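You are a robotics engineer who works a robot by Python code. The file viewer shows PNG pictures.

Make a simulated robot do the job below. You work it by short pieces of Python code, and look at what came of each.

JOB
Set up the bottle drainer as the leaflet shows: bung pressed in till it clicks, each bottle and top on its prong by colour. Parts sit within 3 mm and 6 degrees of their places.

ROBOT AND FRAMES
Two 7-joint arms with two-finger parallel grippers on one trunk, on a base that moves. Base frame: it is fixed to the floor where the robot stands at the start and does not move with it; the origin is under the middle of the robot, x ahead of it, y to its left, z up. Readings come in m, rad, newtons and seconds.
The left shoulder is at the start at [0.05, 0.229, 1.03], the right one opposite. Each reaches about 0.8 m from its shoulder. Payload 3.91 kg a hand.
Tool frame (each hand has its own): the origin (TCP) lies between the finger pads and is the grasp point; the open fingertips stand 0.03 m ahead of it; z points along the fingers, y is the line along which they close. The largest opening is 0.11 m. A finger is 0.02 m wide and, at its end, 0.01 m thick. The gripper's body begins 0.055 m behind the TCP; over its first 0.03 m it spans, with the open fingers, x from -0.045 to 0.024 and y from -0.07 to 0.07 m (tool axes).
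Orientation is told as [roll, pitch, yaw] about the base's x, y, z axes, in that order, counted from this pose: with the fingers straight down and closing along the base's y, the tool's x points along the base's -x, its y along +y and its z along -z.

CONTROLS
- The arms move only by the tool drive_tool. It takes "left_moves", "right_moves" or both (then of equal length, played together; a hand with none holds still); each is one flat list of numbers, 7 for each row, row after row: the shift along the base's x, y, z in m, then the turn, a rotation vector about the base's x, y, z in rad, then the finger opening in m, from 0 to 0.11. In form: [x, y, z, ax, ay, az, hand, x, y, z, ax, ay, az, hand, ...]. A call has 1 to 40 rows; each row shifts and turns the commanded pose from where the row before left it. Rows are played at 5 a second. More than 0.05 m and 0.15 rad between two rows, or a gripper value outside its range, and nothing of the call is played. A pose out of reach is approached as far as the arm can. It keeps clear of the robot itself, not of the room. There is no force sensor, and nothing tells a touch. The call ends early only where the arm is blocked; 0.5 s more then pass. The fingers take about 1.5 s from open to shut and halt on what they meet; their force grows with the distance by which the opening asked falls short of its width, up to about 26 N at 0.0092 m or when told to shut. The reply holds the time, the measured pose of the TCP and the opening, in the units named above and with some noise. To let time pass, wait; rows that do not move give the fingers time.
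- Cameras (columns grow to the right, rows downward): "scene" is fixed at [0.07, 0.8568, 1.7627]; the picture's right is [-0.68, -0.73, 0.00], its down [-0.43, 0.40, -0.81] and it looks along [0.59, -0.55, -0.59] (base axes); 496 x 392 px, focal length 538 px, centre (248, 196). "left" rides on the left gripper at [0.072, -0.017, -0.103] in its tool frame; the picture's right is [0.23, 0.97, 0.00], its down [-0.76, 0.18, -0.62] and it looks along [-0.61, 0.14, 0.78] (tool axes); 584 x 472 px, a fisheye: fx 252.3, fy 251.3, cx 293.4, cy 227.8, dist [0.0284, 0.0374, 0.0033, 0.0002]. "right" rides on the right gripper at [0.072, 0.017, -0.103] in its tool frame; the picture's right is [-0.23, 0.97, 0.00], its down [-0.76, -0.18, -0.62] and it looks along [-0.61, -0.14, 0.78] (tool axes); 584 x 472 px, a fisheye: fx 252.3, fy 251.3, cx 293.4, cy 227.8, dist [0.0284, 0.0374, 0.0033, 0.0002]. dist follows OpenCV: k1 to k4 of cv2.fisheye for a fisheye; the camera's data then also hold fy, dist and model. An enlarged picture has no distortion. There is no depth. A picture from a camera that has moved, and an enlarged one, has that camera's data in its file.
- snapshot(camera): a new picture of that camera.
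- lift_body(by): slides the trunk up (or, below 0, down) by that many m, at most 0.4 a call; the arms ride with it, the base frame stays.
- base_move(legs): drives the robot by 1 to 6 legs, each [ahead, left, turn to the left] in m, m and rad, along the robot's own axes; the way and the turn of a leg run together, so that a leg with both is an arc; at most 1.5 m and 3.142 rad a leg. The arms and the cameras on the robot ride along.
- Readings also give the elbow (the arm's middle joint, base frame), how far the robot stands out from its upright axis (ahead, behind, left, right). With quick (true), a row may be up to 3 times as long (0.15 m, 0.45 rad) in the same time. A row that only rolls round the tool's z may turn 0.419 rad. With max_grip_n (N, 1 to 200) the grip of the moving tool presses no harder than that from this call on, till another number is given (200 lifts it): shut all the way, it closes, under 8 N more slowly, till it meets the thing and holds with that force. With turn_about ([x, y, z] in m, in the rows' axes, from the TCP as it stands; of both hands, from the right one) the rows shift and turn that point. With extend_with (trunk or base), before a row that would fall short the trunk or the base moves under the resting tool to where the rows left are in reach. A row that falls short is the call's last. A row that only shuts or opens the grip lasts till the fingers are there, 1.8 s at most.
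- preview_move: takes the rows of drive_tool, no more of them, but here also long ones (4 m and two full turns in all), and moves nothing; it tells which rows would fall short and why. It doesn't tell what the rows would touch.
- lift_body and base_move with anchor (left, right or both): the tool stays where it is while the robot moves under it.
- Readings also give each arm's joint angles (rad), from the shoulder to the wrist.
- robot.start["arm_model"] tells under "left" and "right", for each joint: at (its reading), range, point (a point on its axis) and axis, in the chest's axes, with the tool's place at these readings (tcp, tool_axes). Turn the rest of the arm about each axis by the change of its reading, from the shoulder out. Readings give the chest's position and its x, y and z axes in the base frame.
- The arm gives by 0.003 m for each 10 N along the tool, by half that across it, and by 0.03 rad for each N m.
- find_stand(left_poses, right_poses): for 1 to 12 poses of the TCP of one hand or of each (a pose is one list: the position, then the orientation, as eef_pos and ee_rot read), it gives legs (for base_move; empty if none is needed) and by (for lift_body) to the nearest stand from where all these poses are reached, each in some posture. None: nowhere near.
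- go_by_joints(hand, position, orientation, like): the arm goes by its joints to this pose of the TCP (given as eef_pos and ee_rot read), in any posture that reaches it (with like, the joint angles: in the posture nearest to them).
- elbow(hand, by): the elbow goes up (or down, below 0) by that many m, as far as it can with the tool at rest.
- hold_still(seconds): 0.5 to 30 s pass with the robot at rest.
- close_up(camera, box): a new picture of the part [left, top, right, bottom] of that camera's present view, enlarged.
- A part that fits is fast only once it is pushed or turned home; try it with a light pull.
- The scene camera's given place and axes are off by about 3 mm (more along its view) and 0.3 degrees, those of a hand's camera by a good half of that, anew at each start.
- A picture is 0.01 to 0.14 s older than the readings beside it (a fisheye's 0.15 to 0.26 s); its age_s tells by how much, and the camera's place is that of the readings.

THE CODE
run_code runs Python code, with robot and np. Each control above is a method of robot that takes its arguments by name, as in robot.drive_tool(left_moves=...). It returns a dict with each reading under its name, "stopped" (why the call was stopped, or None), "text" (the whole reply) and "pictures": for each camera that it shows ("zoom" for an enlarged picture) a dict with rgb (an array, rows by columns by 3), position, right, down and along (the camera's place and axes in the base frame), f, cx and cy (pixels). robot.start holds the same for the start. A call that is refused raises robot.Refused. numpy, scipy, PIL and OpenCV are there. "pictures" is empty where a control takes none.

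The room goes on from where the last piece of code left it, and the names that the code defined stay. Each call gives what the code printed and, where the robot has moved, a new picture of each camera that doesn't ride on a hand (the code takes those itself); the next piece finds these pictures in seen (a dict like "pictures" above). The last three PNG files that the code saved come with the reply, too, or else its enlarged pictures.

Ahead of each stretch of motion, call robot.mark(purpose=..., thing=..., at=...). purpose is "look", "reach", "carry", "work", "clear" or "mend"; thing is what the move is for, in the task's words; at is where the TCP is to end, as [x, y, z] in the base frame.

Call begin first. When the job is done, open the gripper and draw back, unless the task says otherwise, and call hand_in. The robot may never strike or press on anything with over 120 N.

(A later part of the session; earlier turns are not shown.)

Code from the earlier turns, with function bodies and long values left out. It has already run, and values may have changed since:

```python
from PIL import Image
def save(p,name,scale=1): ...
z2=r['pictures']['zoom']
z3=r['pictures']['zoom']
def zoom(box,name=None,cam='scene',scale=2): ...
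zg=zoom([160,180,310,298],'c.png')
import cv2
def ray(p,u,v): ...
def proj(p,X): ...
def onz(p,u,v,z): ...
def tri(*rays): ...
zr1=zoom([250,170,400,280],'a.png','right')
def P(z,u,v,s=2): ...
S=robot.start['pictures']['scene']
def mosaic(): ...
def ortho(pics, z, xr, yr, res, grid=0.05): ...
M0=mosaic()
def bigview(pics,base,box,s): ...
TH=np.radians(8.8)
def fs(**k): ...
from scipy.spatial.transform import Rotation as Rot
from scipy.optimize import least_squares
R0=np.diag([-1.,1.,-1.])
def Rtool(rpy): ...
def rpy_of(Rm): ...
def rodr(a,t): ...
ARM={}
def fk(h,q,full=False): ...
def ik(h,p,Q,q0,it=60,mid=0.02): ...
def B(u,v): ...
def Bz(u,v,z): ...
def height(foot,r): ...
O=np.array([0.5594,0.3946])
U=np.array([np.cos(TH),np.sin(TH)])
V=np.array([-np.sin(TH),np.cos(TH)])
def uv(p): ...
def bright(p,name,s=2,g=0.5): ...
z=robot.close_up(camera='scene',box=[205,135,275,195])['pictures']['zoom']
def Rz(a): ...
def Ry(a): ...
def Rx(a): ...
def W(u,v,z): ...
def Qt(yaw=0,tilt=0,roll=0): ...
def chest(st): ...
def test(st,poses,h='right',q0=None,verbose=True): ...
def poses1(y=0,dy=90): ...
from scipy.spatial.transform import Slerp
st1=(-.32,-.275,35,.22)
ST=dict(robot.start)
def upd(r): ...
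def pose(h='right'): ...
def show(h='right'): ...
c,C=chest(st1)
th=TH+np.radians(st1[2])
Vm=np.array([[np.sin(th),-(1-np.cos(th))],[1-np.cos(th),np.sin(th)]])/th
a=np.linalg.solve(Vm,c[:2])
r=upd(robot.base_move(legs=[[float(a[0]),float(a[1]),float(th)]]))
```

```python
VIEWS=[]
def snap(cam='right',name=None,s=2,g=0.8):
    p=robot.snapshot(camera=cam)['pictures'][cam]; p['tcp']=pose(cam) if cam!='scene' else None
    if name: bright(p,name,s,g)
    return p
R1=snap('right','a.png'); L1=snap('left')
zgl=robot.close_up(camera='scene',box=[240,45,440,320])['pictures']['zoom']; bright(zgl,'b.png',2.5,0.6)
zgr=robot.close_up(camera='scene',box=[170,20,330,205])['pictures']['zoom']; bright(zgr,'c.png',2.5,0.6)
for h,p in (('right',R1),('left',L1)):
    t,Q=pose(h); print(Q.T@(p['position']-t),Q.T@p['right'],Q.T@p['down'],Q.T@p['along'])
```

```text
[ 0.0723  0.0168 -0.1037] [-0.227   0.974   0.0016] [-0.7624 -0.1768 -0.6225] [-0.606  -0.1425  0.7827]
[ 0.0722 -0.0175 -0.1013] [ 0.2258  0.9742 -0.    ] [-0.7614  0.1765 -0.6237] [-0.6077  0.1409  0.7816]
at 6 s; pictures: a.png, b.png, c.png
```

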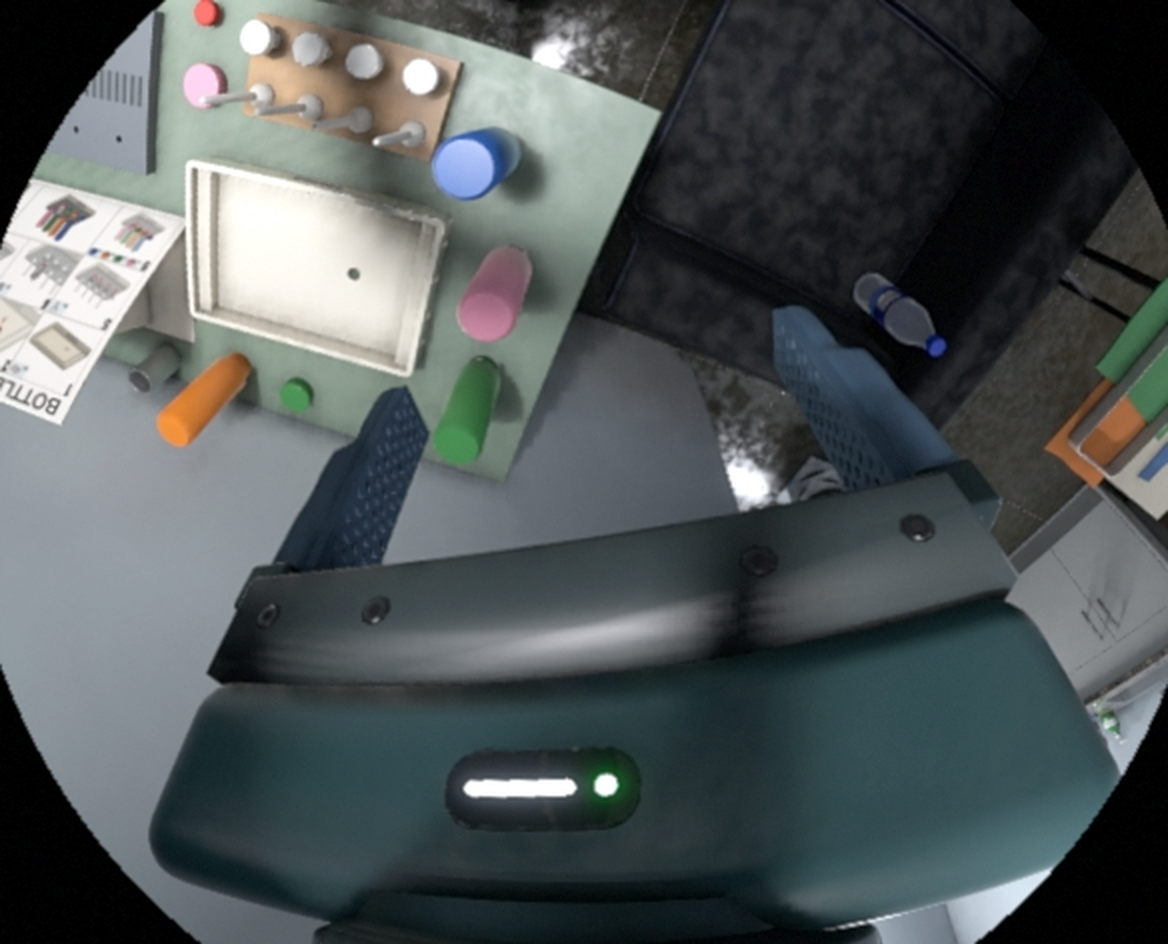

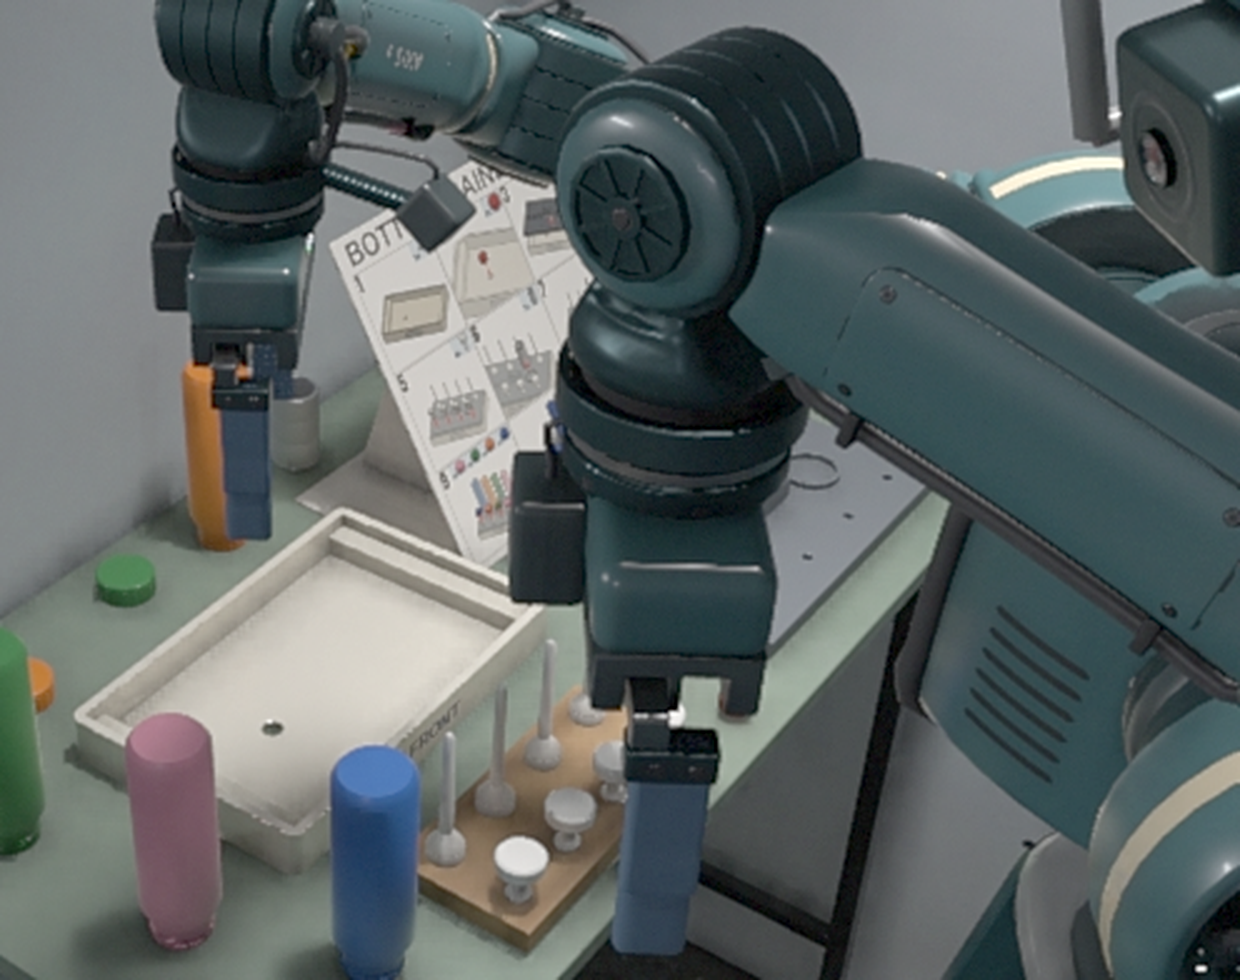

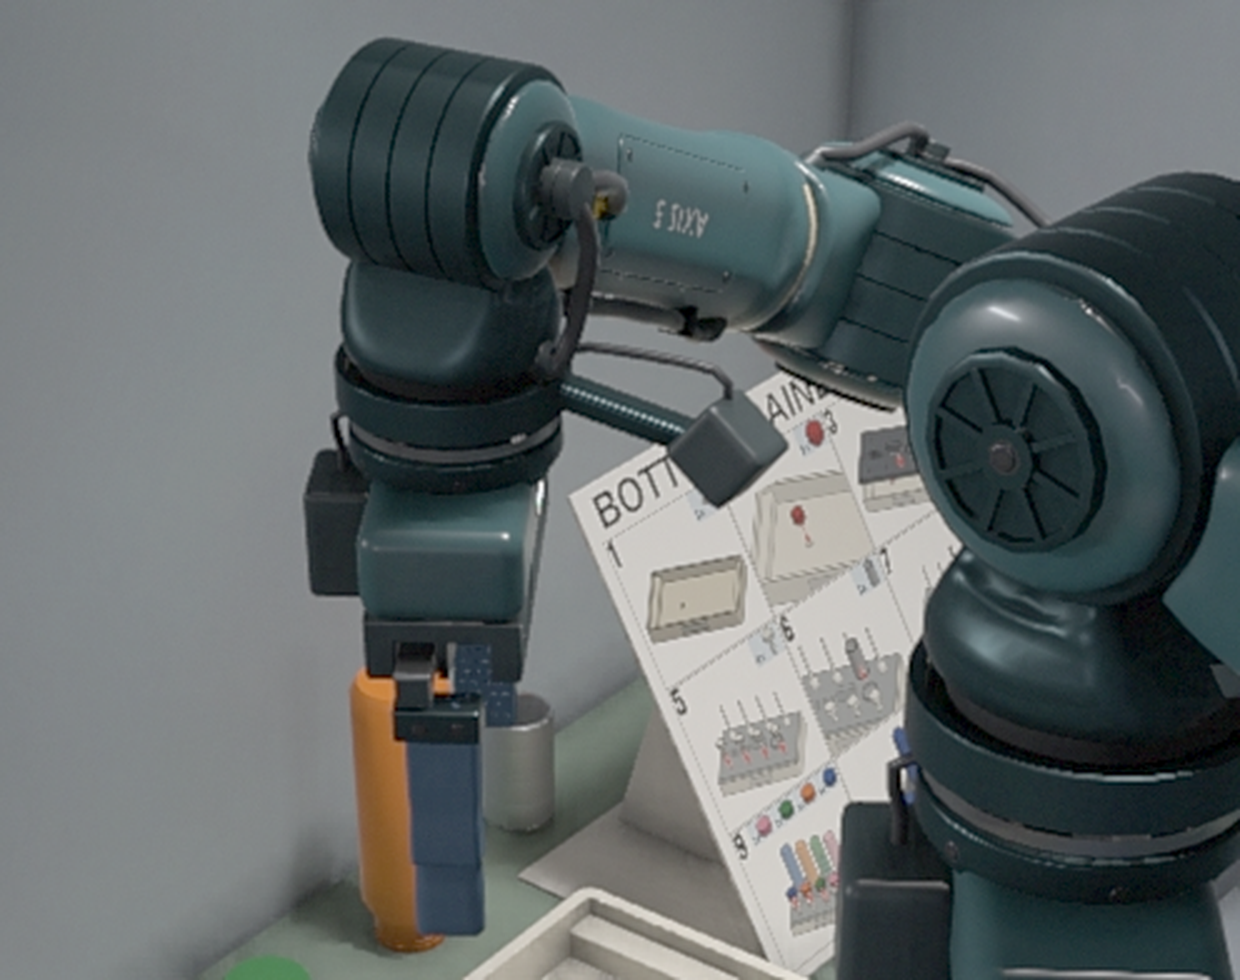

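```python
def cu(cam,box,name=None,s=2,g=0.8):
    p=robot.close_up(camera=cam,box=[int(round(b)) for b in box])['pictures']['zoom']; p['tcp']=pose(cam) if cam!='scene' else None; p['cam']=cam
    if name: bright(p,name,s,g)
    return p
r1a=cu('right',[10,130,110,230],'a.png',g=0.6); r1b=cu('right',[85,60,235,200],'b.png',g=1); r1c=cu('right',[30,0,240,110],'c.png',g=1)
print({k:v for k,v in r1a.items() if k!='rgb'})
```

```text
{'position': array([0.5979, 0.3293, 1.3833]), 'right': array([-0.5116,  0.8593, -0.0011]), 'down': array([0.6711, 0.4003, 0.624 ]), 'along': array([ 0.5366,  0.3185, -0.7815]), 'f': 617.3, 'cx': 1114.2, 'cy': 480.7, 'age_s': 0.193, 'tcp': (array([0.6618, 0.3674, 1.2797]), array([[-0.7207, -0.6933,  0.0014],
       [-0.6933,  0.7207,  0.0014],
       [-0.002 , -0.    , -1.    ]])), 'cam': 'right'}
at 6 s; pictures: a.png, b.png, c.png
```

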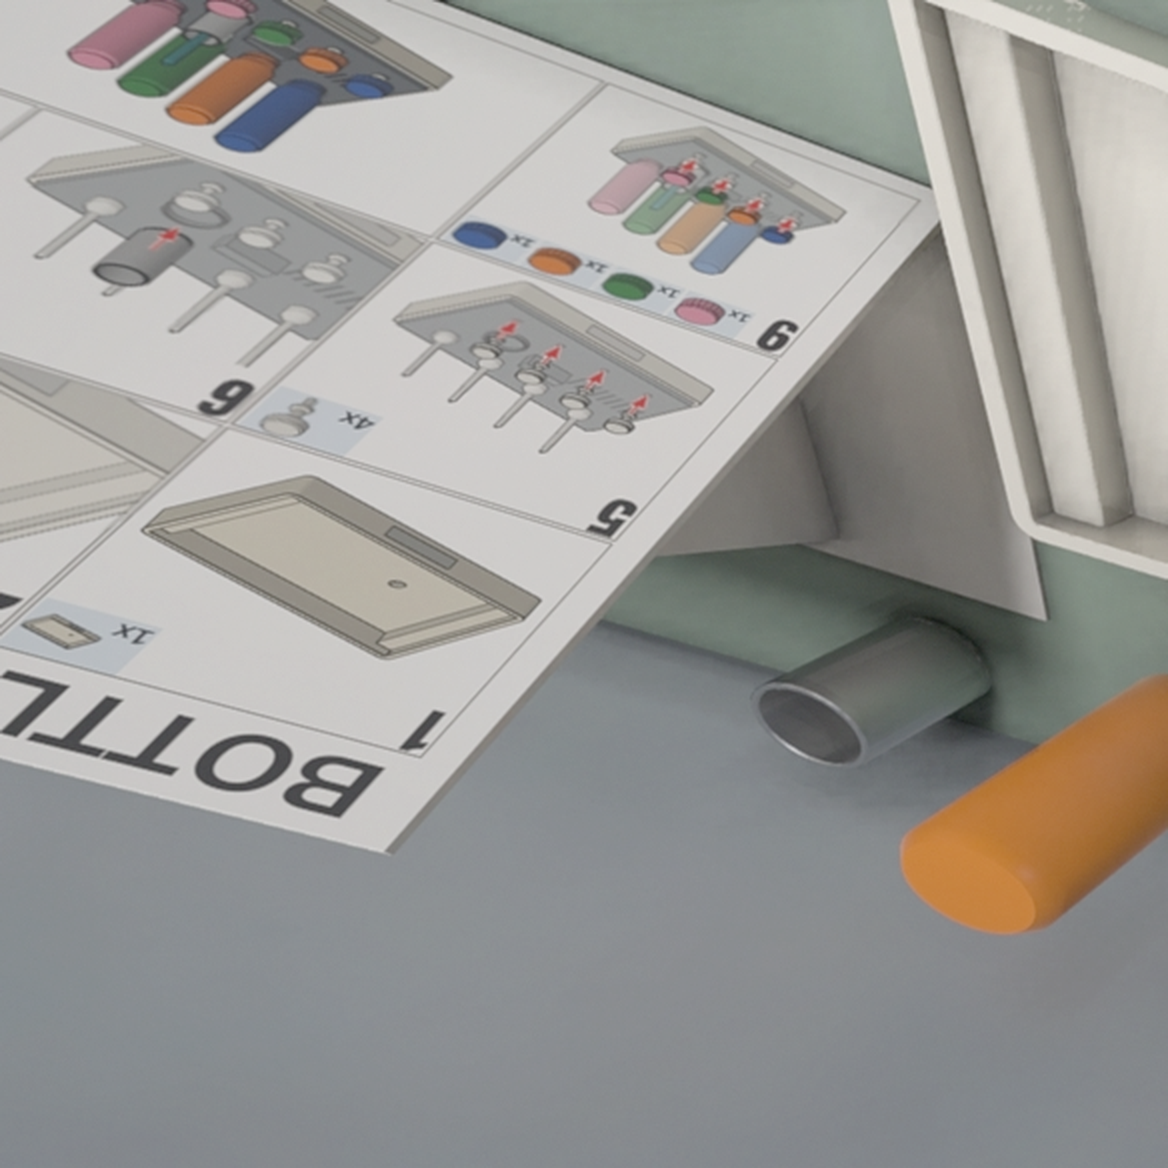

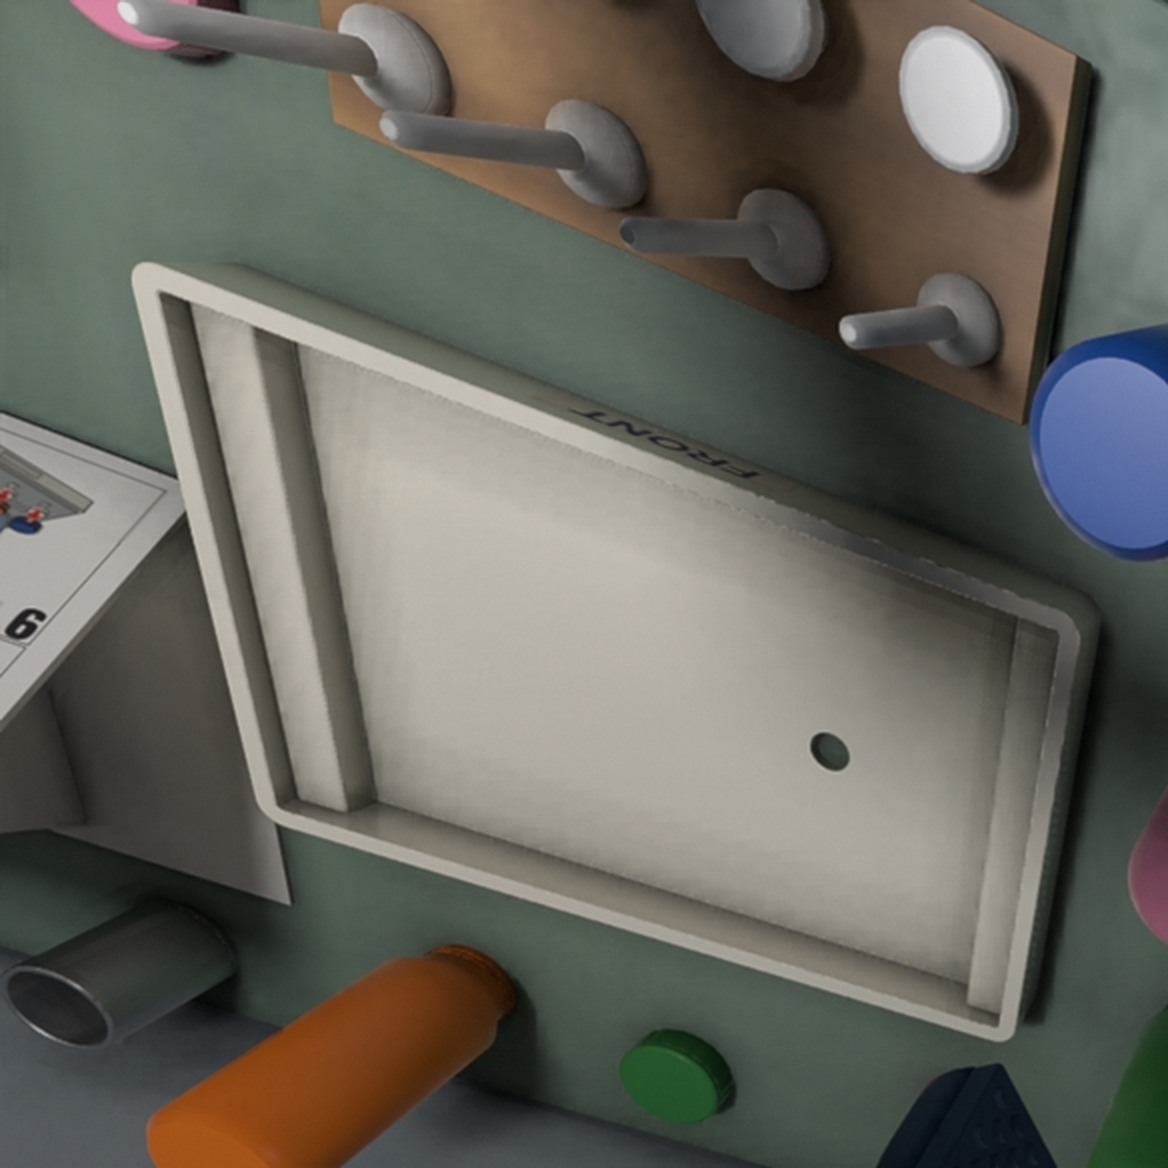

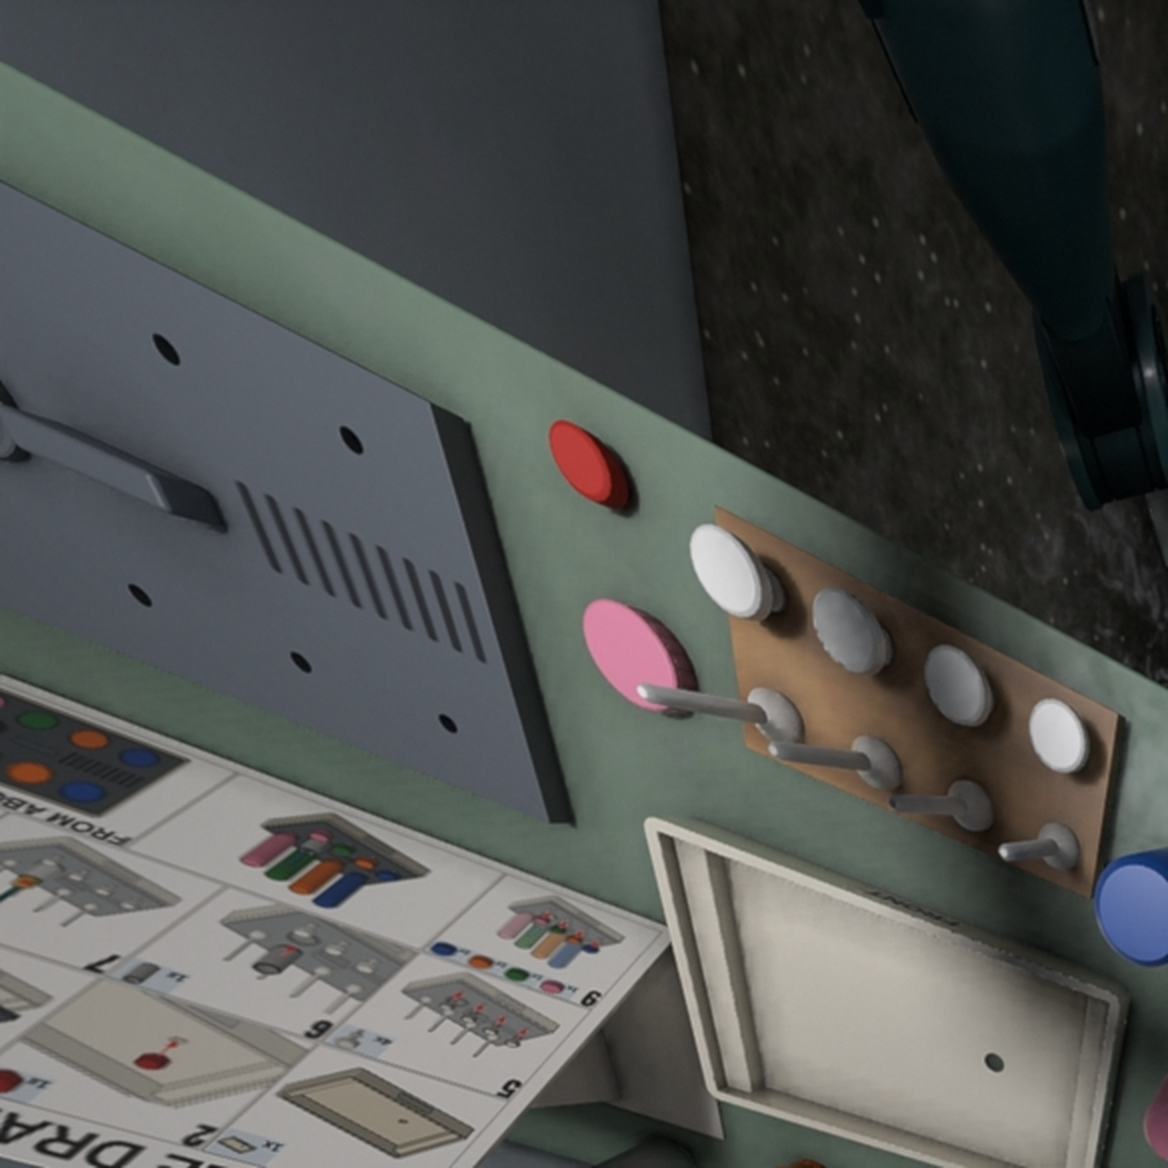

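```python
GR={'left':0.11,'right':0.11}
def rows_for(h,wps,vmax=0.04,wmax=0.12,blend=0.05,acc=0.014,start=None,g0=None):
    """wps: list of dict(p,Q,g,v) ; returns rows (n,7) and the poses"""
    p0,Q0=start if start is not None else pose(h); g0=GR[h] if g0 is None else g0
    Ps=[np.array(p0)];Qs=[Q0];Gs=[g0];Vs=[];Bs=[0]
    for w in wps:
        Ps.append(np.array(w.get('p',Ps[-1]),float));Qs.append(w.get('Q',Qs[-1]));Gs.append(w.get('g',Gs[-1]));Vs.append(w.get('v',vmax));Bs.append(w.get('b',blend))
    n=len(Ps)-1; Ls=[max(np.linalg.norm(Ps[i+1]-Ps[i]),1e-6) for i in range(n)]
    sl=Slerp(np.arange(n+1),Rot.from_matrix(np.array(Qs)))
    s=np.linspace(0,n,n*200+1)
    lin=lambda x:np.array([np.interp(x,np.arange(n+1),np.array(Ps)[:,k]) for k in range(3)]).T
    X=lin(s); sq=s.copy()
    for i in range(1,n):
        b=min(Bs[i],0.5*Ls[i-1],0.5*Ls[i])
        if b<=1e-5: continue
        a0=i-b/Ls[i-1]; a1=i+b/Ls[i]; m=(s>=a0)&(s<=a1)
        t=np.where(s[m]<i,0.5*(s[m]-a0)/(i-a0),0.5+0.5*(s[m]-i)/(a1-i))[:,None]
        X[m]=(1-t)**2*lin(a0)+2*t*(1-t)*Ps[i]+t**2*lin(a1)
    RR=sl(sq); G=np.interp(s,np.arange(n+1),Gs)
    dp=np.linalg.norm(np.diff(X,axis=0),axis=1); dr=(RR[1:]*RR[:-1].inv()).magnitude()
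    dl=np.maximum(np.maximum(dp,dr*vmax/wmax),1e-9)
    vl=np.array(Vs)[np.minimum((s[:-1]+1e-9).astype(int),n-1)].astype(float)
    v=np.r_[vl,vl[-1]]; v[0]=min(v[0],acc*0.5); v[-1]=min(v[-1],acc*0.3)
    for i in range(1,len(v)): v[i]=min(v[i],np.sqrt(v[i-1]**2+2*acc*dl[i-1]))
    for i in range(len(v)-2,-1,-1): v[i]=min(v[i],np.sqrt(v[i+1]**2+2*acc*dl[i]))
    T=np.r_[0,np.cumsum(dl/(0.5*(v[1:]+v[:-1])))]; N=max(1,int(np.ceil(T[-1])))
    si=np.interp(np.linspace(0,T[-1],N+1),T,s)
    Xi=np.array([np.interp(si,s,X[:,k]) for k in range(3)]).T; Ri=sl(np.clip(si,0,n)); Gi=np.interp(si,s,G)
    rows=np.c_[np.diff(Xi,axis=0),(Ri[1:]*Ri[:-1].inv()).as_rotvec(),Gi[1:]]
    return rows,(Xi,Ri.as_matrix(),Gi)
def flat(r): return [float(round(x,6)) for x in np.asarray(r).ravel()]
def pad(r,n): 
    return r if len(r)>=n else np.vstack([r,np.tile(np.r_[np.zeros(6),r[-1,6]],(n-len(r),1))])
def args(right=None,left=None):
    n=max(len(x) for x in (right,left) if x is not None); k={}
    if right is not None: k['right_moves']=flat(pad(right,n))
    if left is not None: k['left_moves']=flat(pad(left,n))
    return k
def prev(right=None,left=None):
    r=robot.preview_move(**args(right,left)); print('preview:',r['text']); return r
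def drive(right=None,left=None,**kw):
    r=upd(robot.drive_tool(**args(right,left),**kw))
    if right is not None: GR['right']=float(right[-1,6])
    if left is not None: GR['left']=float(left[-1,6])
    return r
Q0=Qt(0)
rr,tr=rows_for('right',[dict(p=[0.76,0.06,1.08],Q=Qt(12),g=0.07),dict(p=[0.735,-0.10,0.98],Q=Qt(3),g=0.05),dict(p=[0.673,-0.10,0.905],Q=Q0,g=0.05)],blend=0.08)
c=np.array(ST['chest position']); C=np.array(ST['chest axes']).T
rl,tl=rows_for('left',[dict(p=c+C@[0.34,0.30,-0.15]),dict(p=c+C@[0.26,0.33,-0.36])],blend=0.1)
print(len(rr),len(rl),uv(tl[0][-1]),tl[0][-1]); prev(rr,rl)
```

```text
19 15 [-0.2983  0.1447] [0.2424 0.492  0.8889]
preview: every row is in reach
at 6 s; pictures: scene
```

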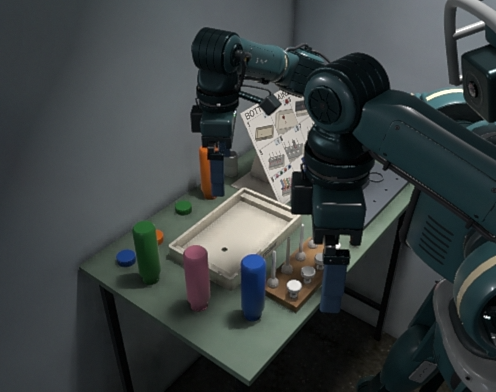

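```python
robot.mark(purpose='reach',thing='bung',at=[0.673,-0.10,0.835])
r=drive(rr,rl); show(); show('left')
R2=snap('right','a.png'); t,Q=pose(); print(Q.T@(R2['position']-t),Q.T@R2['right'],Q.T@R2['down'],Q.T@R2['along'])
print(r['pictures'].keys())
```

```text
right t 10.4 p [ 0.6727 -0.0992  0.9053] uv [ 0.0364 -0.5053] rpy [0.    0.    0.159] w 0.0499 q [ 1.49  2.02 -2.25  2.42 -2.16  1.08 -1.98] elb [-0.083 -0.738  1.25 ] chest [0.2838, 0.0748, 1.2518]
left t 10.4 p [0.2414 0.4922 0.8893] uv [-0.2993  0.1451] rpy [0.001 0.    0.768] w 0.11 q [-1.05  1.93  0.21  2.29 -2.08  0.83 -1.99] elb [-0.491  0.242  1.289] chest [0.2838, 0.0748, 1.2518]
[ 0.0727  0.0166 -0.1049] [-0.2271  0.9739 -0.0005] [-0.7606 -0.1777 -0.6245] [-0.6083 -0.1414  0.781 ]
dict_keys([])
at 10 s; pictures: scene, a.png
```

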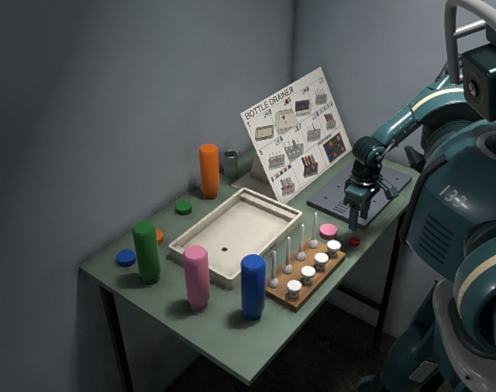

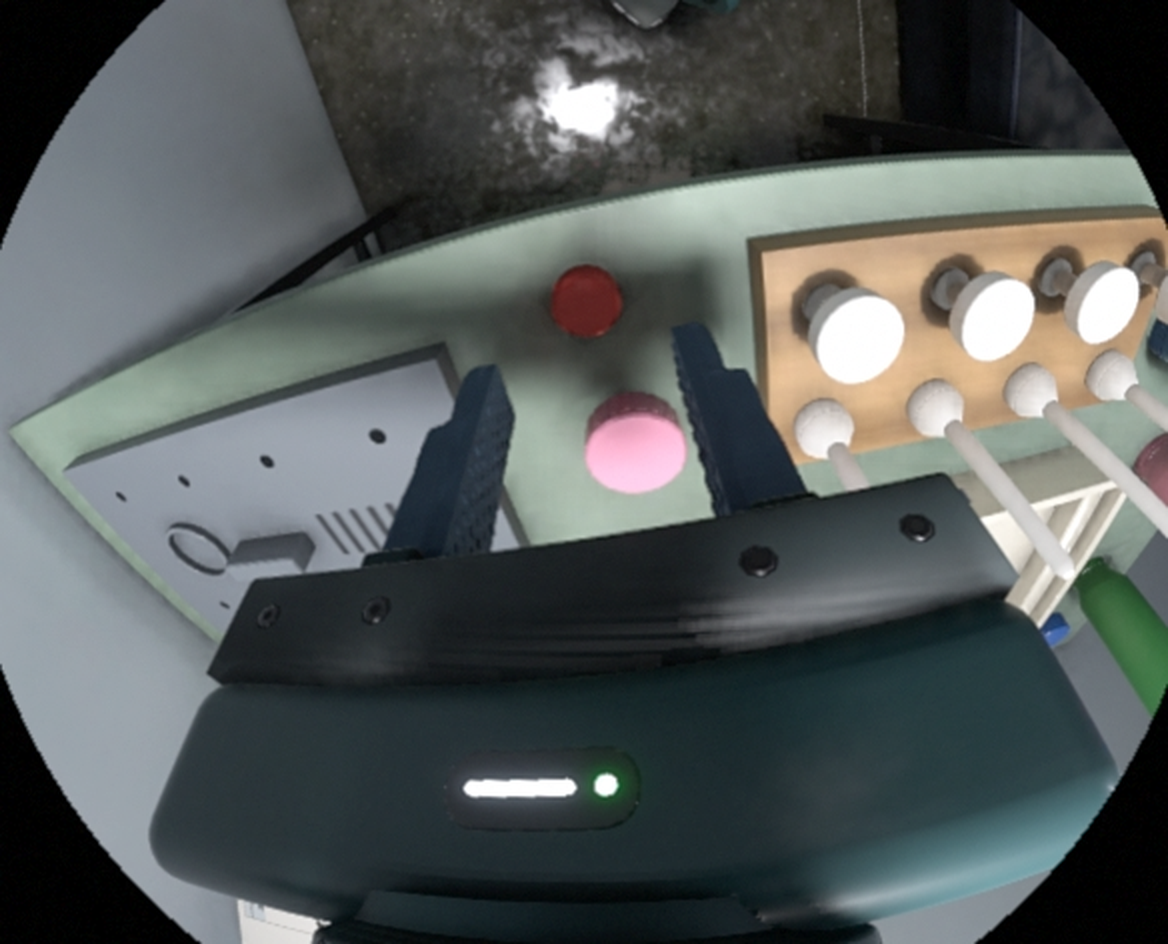

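```python
from scipy.ndimage import map_coordinates, gaussian_filter
def base_model(cam):
    return S if cam=='scene' else snap(cam)
def cu_at(cam,X,half,name=None,s=2,g=0.8,base=None):
    b=base if base is not None else base_model(cam); u,v=proj(b,X); Hh,Ww=b['rgb'].shape[:2]
    hx=half; hy=half*(392/496 if cam=='scene' else 1)
    x0=np.clip(u-hx,0,Ww-2*hx); y0=np.clip(v-hy,0,Hh-2*hy)
    return cu(cam,[x0,y0,x0+2*hx,y0+2*hy],name,s,g)
def samp(p,X,sig=0.8):
    if '_f' not in p: p['_f']=np.stack([gaussian_filter(np.sqrt(p['rgb'][...,k].astype(float)/255),sig) for k in range(3)],-1)
    q=proj(p,X)-(0.0 if p.get('model')=='fisheye' else 0.5)
    return np.stack([map_coordinates(p['_f'][...,k],[q[...,1],q[...,0]],order=1,mode='nearest') for k in range(3)],-1)
def fitc(xy,w=None,r=None):
    c=xy.mean(0); r0=np.linalg.norm(xy-c,axis=1).mean()
    if r is None:
        s=least_squares(lambda a:np.linalg.norm(xy-a[:2],axis=1)-a[2],np.r_[c,r0],loss='cauchy',f_scale=0.0002,x_scale=1e-3); return s.x[:2],s.x[2],s.fun
    s=least_squares(lambda a:np.linalg.norm(xy-a[:2],axis=1)-r,c if w is None else w,loss='cauchy',f_scale=0.0002,x_scale=1e-3); return s.x,r,s.fun
def circ(p,X,r,win=0.003,ang=(0,360),sign=0,fixr=False,it=3,n=72):
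    """fit a level circle; sign=+1: brighter outside, -1: darker outside. ang is measured from the direction away from the camera"""
    X=np.array(X,float); d=X-p['position']; a0=np.arctan2(d[1],d[0])
    angs=[ang] if np.ndim(ang)==1 else ang
    A=np.concatenate([a0+np.radians(np.linspace(a,b,max(4,int(n*(b-a)/360)),endpoint=False)) for a,b in angs])
    for k in range(it):
        rs=np.linspace(max(r-win,1e-4),r+win,61); D=np.c_[np.cos(A),np.sin(A),0*A]
        I=samp(p,X+rs[None,:,None]*D[:,None,:]); G=np.gradient(I,axis=1)
        g=np.linalg.norm(G,axis=2) if sign==0 else sign*G.sum(2)
        j=np.clip(g.argmax(1),1,59); ii=np.arange(len(A)); a,b,c=g[ii,j-1],g[ii,j],g[ii,j+1]
        den=a-2*b+c; off=np.clip(np.where(np.abs(den)>1e-12,0.5*(a-c)/np.where(np.abs(den)>1e-12,den,1),0),-1,1)
        rr_=rs[j]+off*(rs[1]-rs[0]); E=X+rr_[:,None]*D
        cc,rn,res=fitc(E[:,:2],X[:2],r if fixr else None); X[:2]=cc; r=rn; win=max(win*0.55,0.0008)
    return dict(X=X.copy(),r=r,E=E,res=float(np.median(np.abs(res))),p=p)
def tile(fits,name,size=300,cols=4,pad_=1.6):
    ts=[]
    for lab,f in fits:
        p=f['p']; q=proj(p,f['E']); t=np.linspace(0,2*np.pi,100); qc=proj(p,f['X']+f['r']*np.c_[np.cos(t),np.sin(t),0*t])
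        c=qc.mean(0); hw=np.ptp(qc,axis=0).max()/2*pad_; k=size/(2*hw); o=0.0 if p.get('model')=='fisheye' else 0.5
        Mx=np.array([[k,0,size/2-k*(c[0]-o)],[0,k,size/2-k*(c[1]-o)]])
        im=cv2.warpAffine((np.clip(p['rgb']/255.,0,1)**0.7*255).astype(np.uint8),Mx,(size,size),flags=cv2.INTER_CUBIC)
        for e in (qc[::4]-c)*k+size/2: cv2.circle(im,(int(round(e[0])),int(round(e[1]))),1,(0,255,255),-1)
        for e in (q-c)*k+size/2: cv2.circle(im,(int(round(e[0])),int(round(e[1]))),0,(255,255,0),-1)
        cv2.putText(im,'%s r%.1f e%.2f'%(lab,f['r']*1e3,f['res']*1e3),(3,14),0,0.45,(0,255,0),1); ts.append(im)
    while len(ts)%cols: ts.append(np.zeros_like(ts[0]))
    Image.fromarray(np.vstack([np.hstack(ts[i:i+cols]) for i in range(0,len(ts),cols)])).save(name)
r2a=cu('right',[255,115,335,195],'a.png',g=0.6)
s2a=cu_at('scene',[0.673,-0.1,0.85],41,'b.png',g=0.7)
r2b=cu('right',[370,100,570,250],'c.png',g=1)
r2c=cu('right',[30,160,240,320])
```

```text
at 10 s; pictures: a.png, b.png, c.png
```

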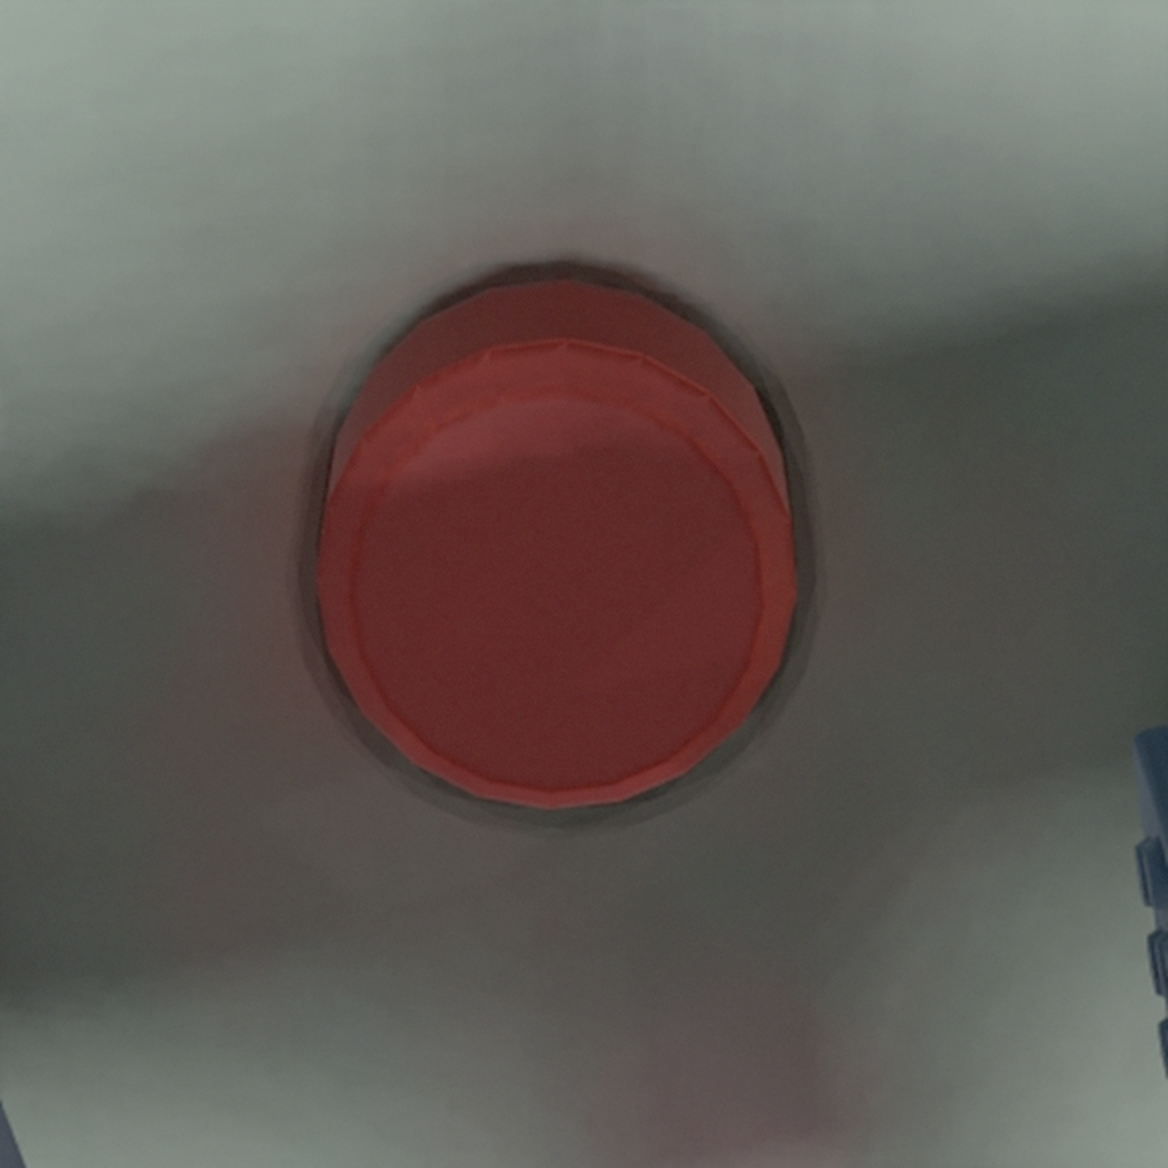

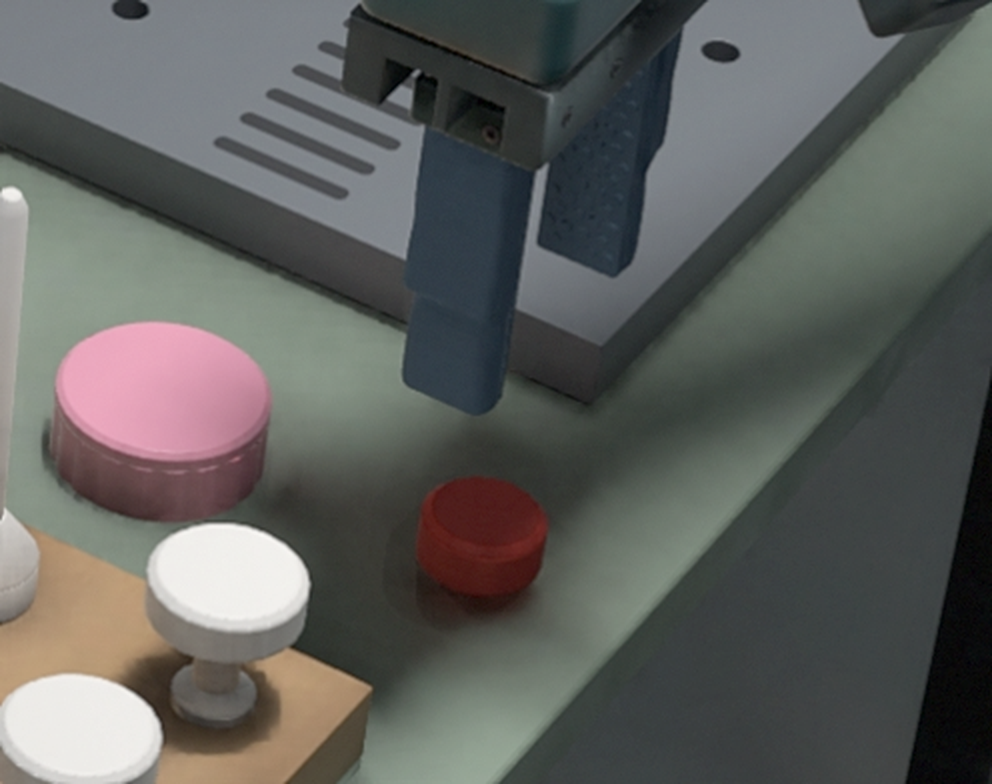

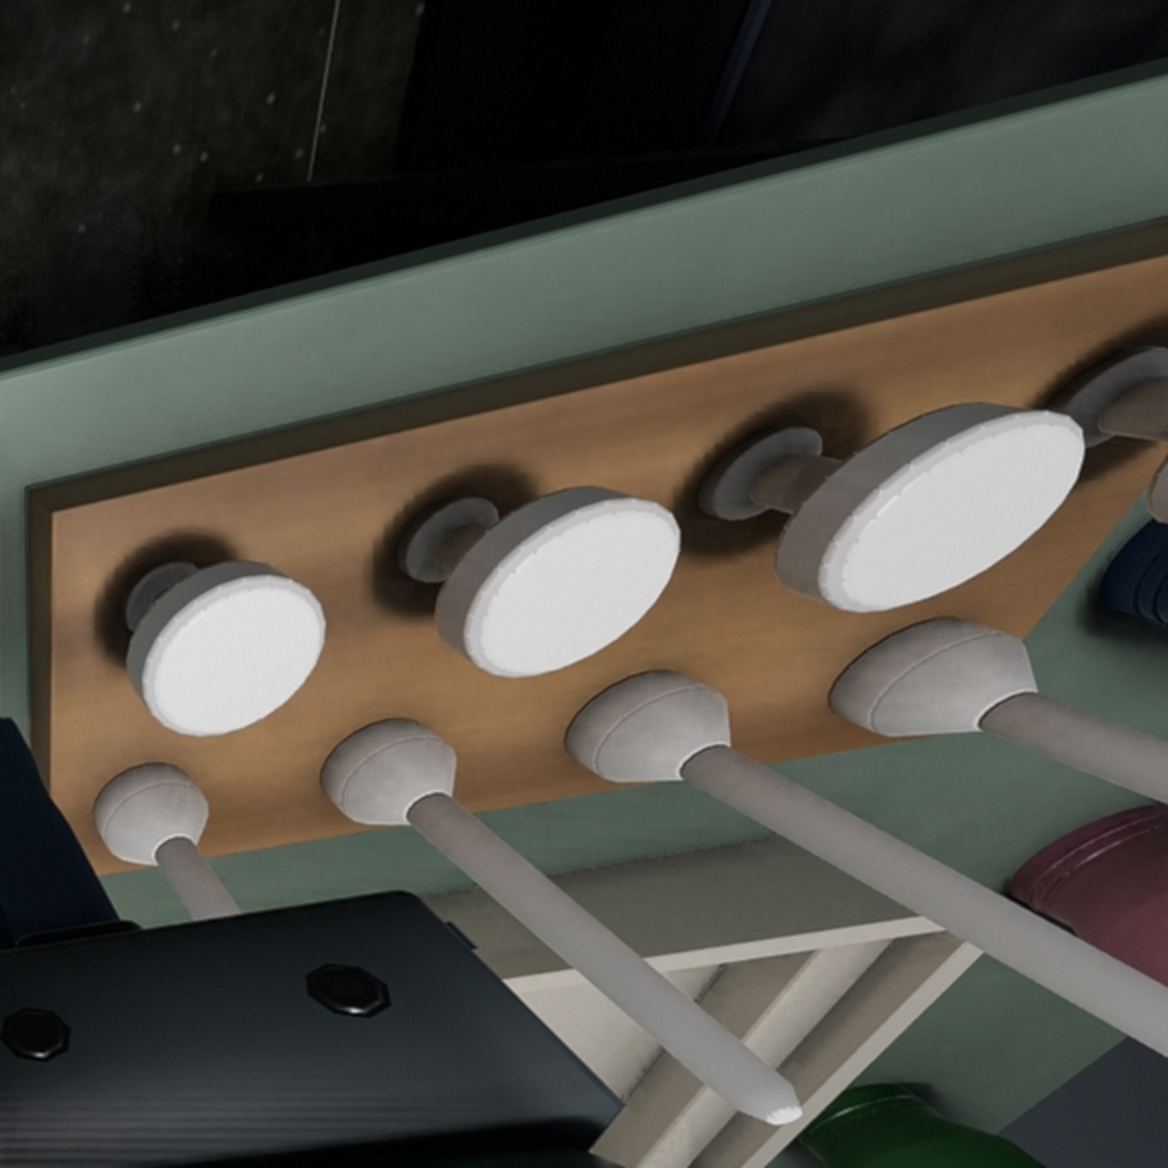

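```python
def best(pics,X):
    sc=[]
    for p in pics:
        h,w=p['rgb'].shape[:2]; u,v=proj(p,X); sc.append(min(u,w-u,v,h-v)/p['f'])
    return pics[int(np.argmax(sc))]
def clk(p,u,v,z,s=2):
    return onz(p,(u+0.5)/s,(v+0.5)/s,z)
SC=M0+[z2,z3,zg]
fits=[];OBS=[]   # OBS: (view, landmark, picture, pixel, sigma_px)
def addc(view,lab,p,X,r,**k):
    f=circ(p,X,r,**k); fits.append((view+':'+lab,f)); OBS.append((view,lab,p,proj(p,f['X']),max(0.5,p['f']*0.00015/np.linalg.norm(f['X']-p['position'])))); return f
def addp(view,lab,p,u,v,s=2,sig=1.2): OBS.append((view,lab,p,np.array([(u+0.5)/s,(v+0.5)/s]),sig))
ZD=0.817
for i,(u,v) in enumerate([(1022,571),(1074,526),(1122,483),(1168,443),(1169,634),(1218,585),(1264,539),(1308,496)]):
    X=Bz(u,v,ZD); addc('S','d%d'%i,best(M0,X),X,0.0045,sign=1,win=0.0025)
X=Bz(618,778,0.806); addc('S','th',best(M0,X),X,0.008,sign=1)
for lab,(u,v) in dict(d0=(448,723),d1=(301,662),d2=(140,595),d4=(351,440),d5=(166,349)).items(): addc('V1',lab,r1c,clk(r1c,u,v,ZD),0.0045,sign=1,win=0.0025)
addc('V1','th',r1b,clk(r1b,830,751,0.806),0.008,sign=1)
for lab,(u,v) in dict(d4=(377,436),d5=(266,461),d6=(184,481),d7=(121,496)).items():
    X=onz(R2,u/2,v/2,ZD); addc('V2',lab,cu_at('right',X,30,base=R2),X,0.0045,sign=1,win=0.003)
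tile(fits,'a.png',size=220,cols=5,pad_=2.0); fits=[]
ZS=0.859
for i,(u,v) in enumerate([(897,920),(953,863),(1005,810),(1055,759)]):
    X=Bz(u,v,ZS); addc('S','s%d'%i,best(SC,X),X,0.018,sign=-1,win=0.003)
addc('V0','s3',zr1,clk(zr1,752,654,ZS),0.018,sign=-1); addc('V0','s2',zr1,clk(zr1,1036,570,ZS),0.018,sign=-1)
addc('V1','s0',r1b,clk(r1b,957,99,ZS),0.018,sign=-1); addc('V1','s3',r1c,clk(r1c,727,571,ZS),0.018,sign=-1)
for lab,(u,v) in dict(s3=(233,655),s2=(573,587),s1=(950,510)).items(): addc('V2',lab,r2b,clk(r2b,u,v,ZS),0.018,sign=-1)
tile(fits,'b.png',size=280,cols=4,pad_=1.4); fits=[]
bright(r2c,'c.png',2)
```

```text
at 10 s; pictures: a.png, b.png, c.png
```

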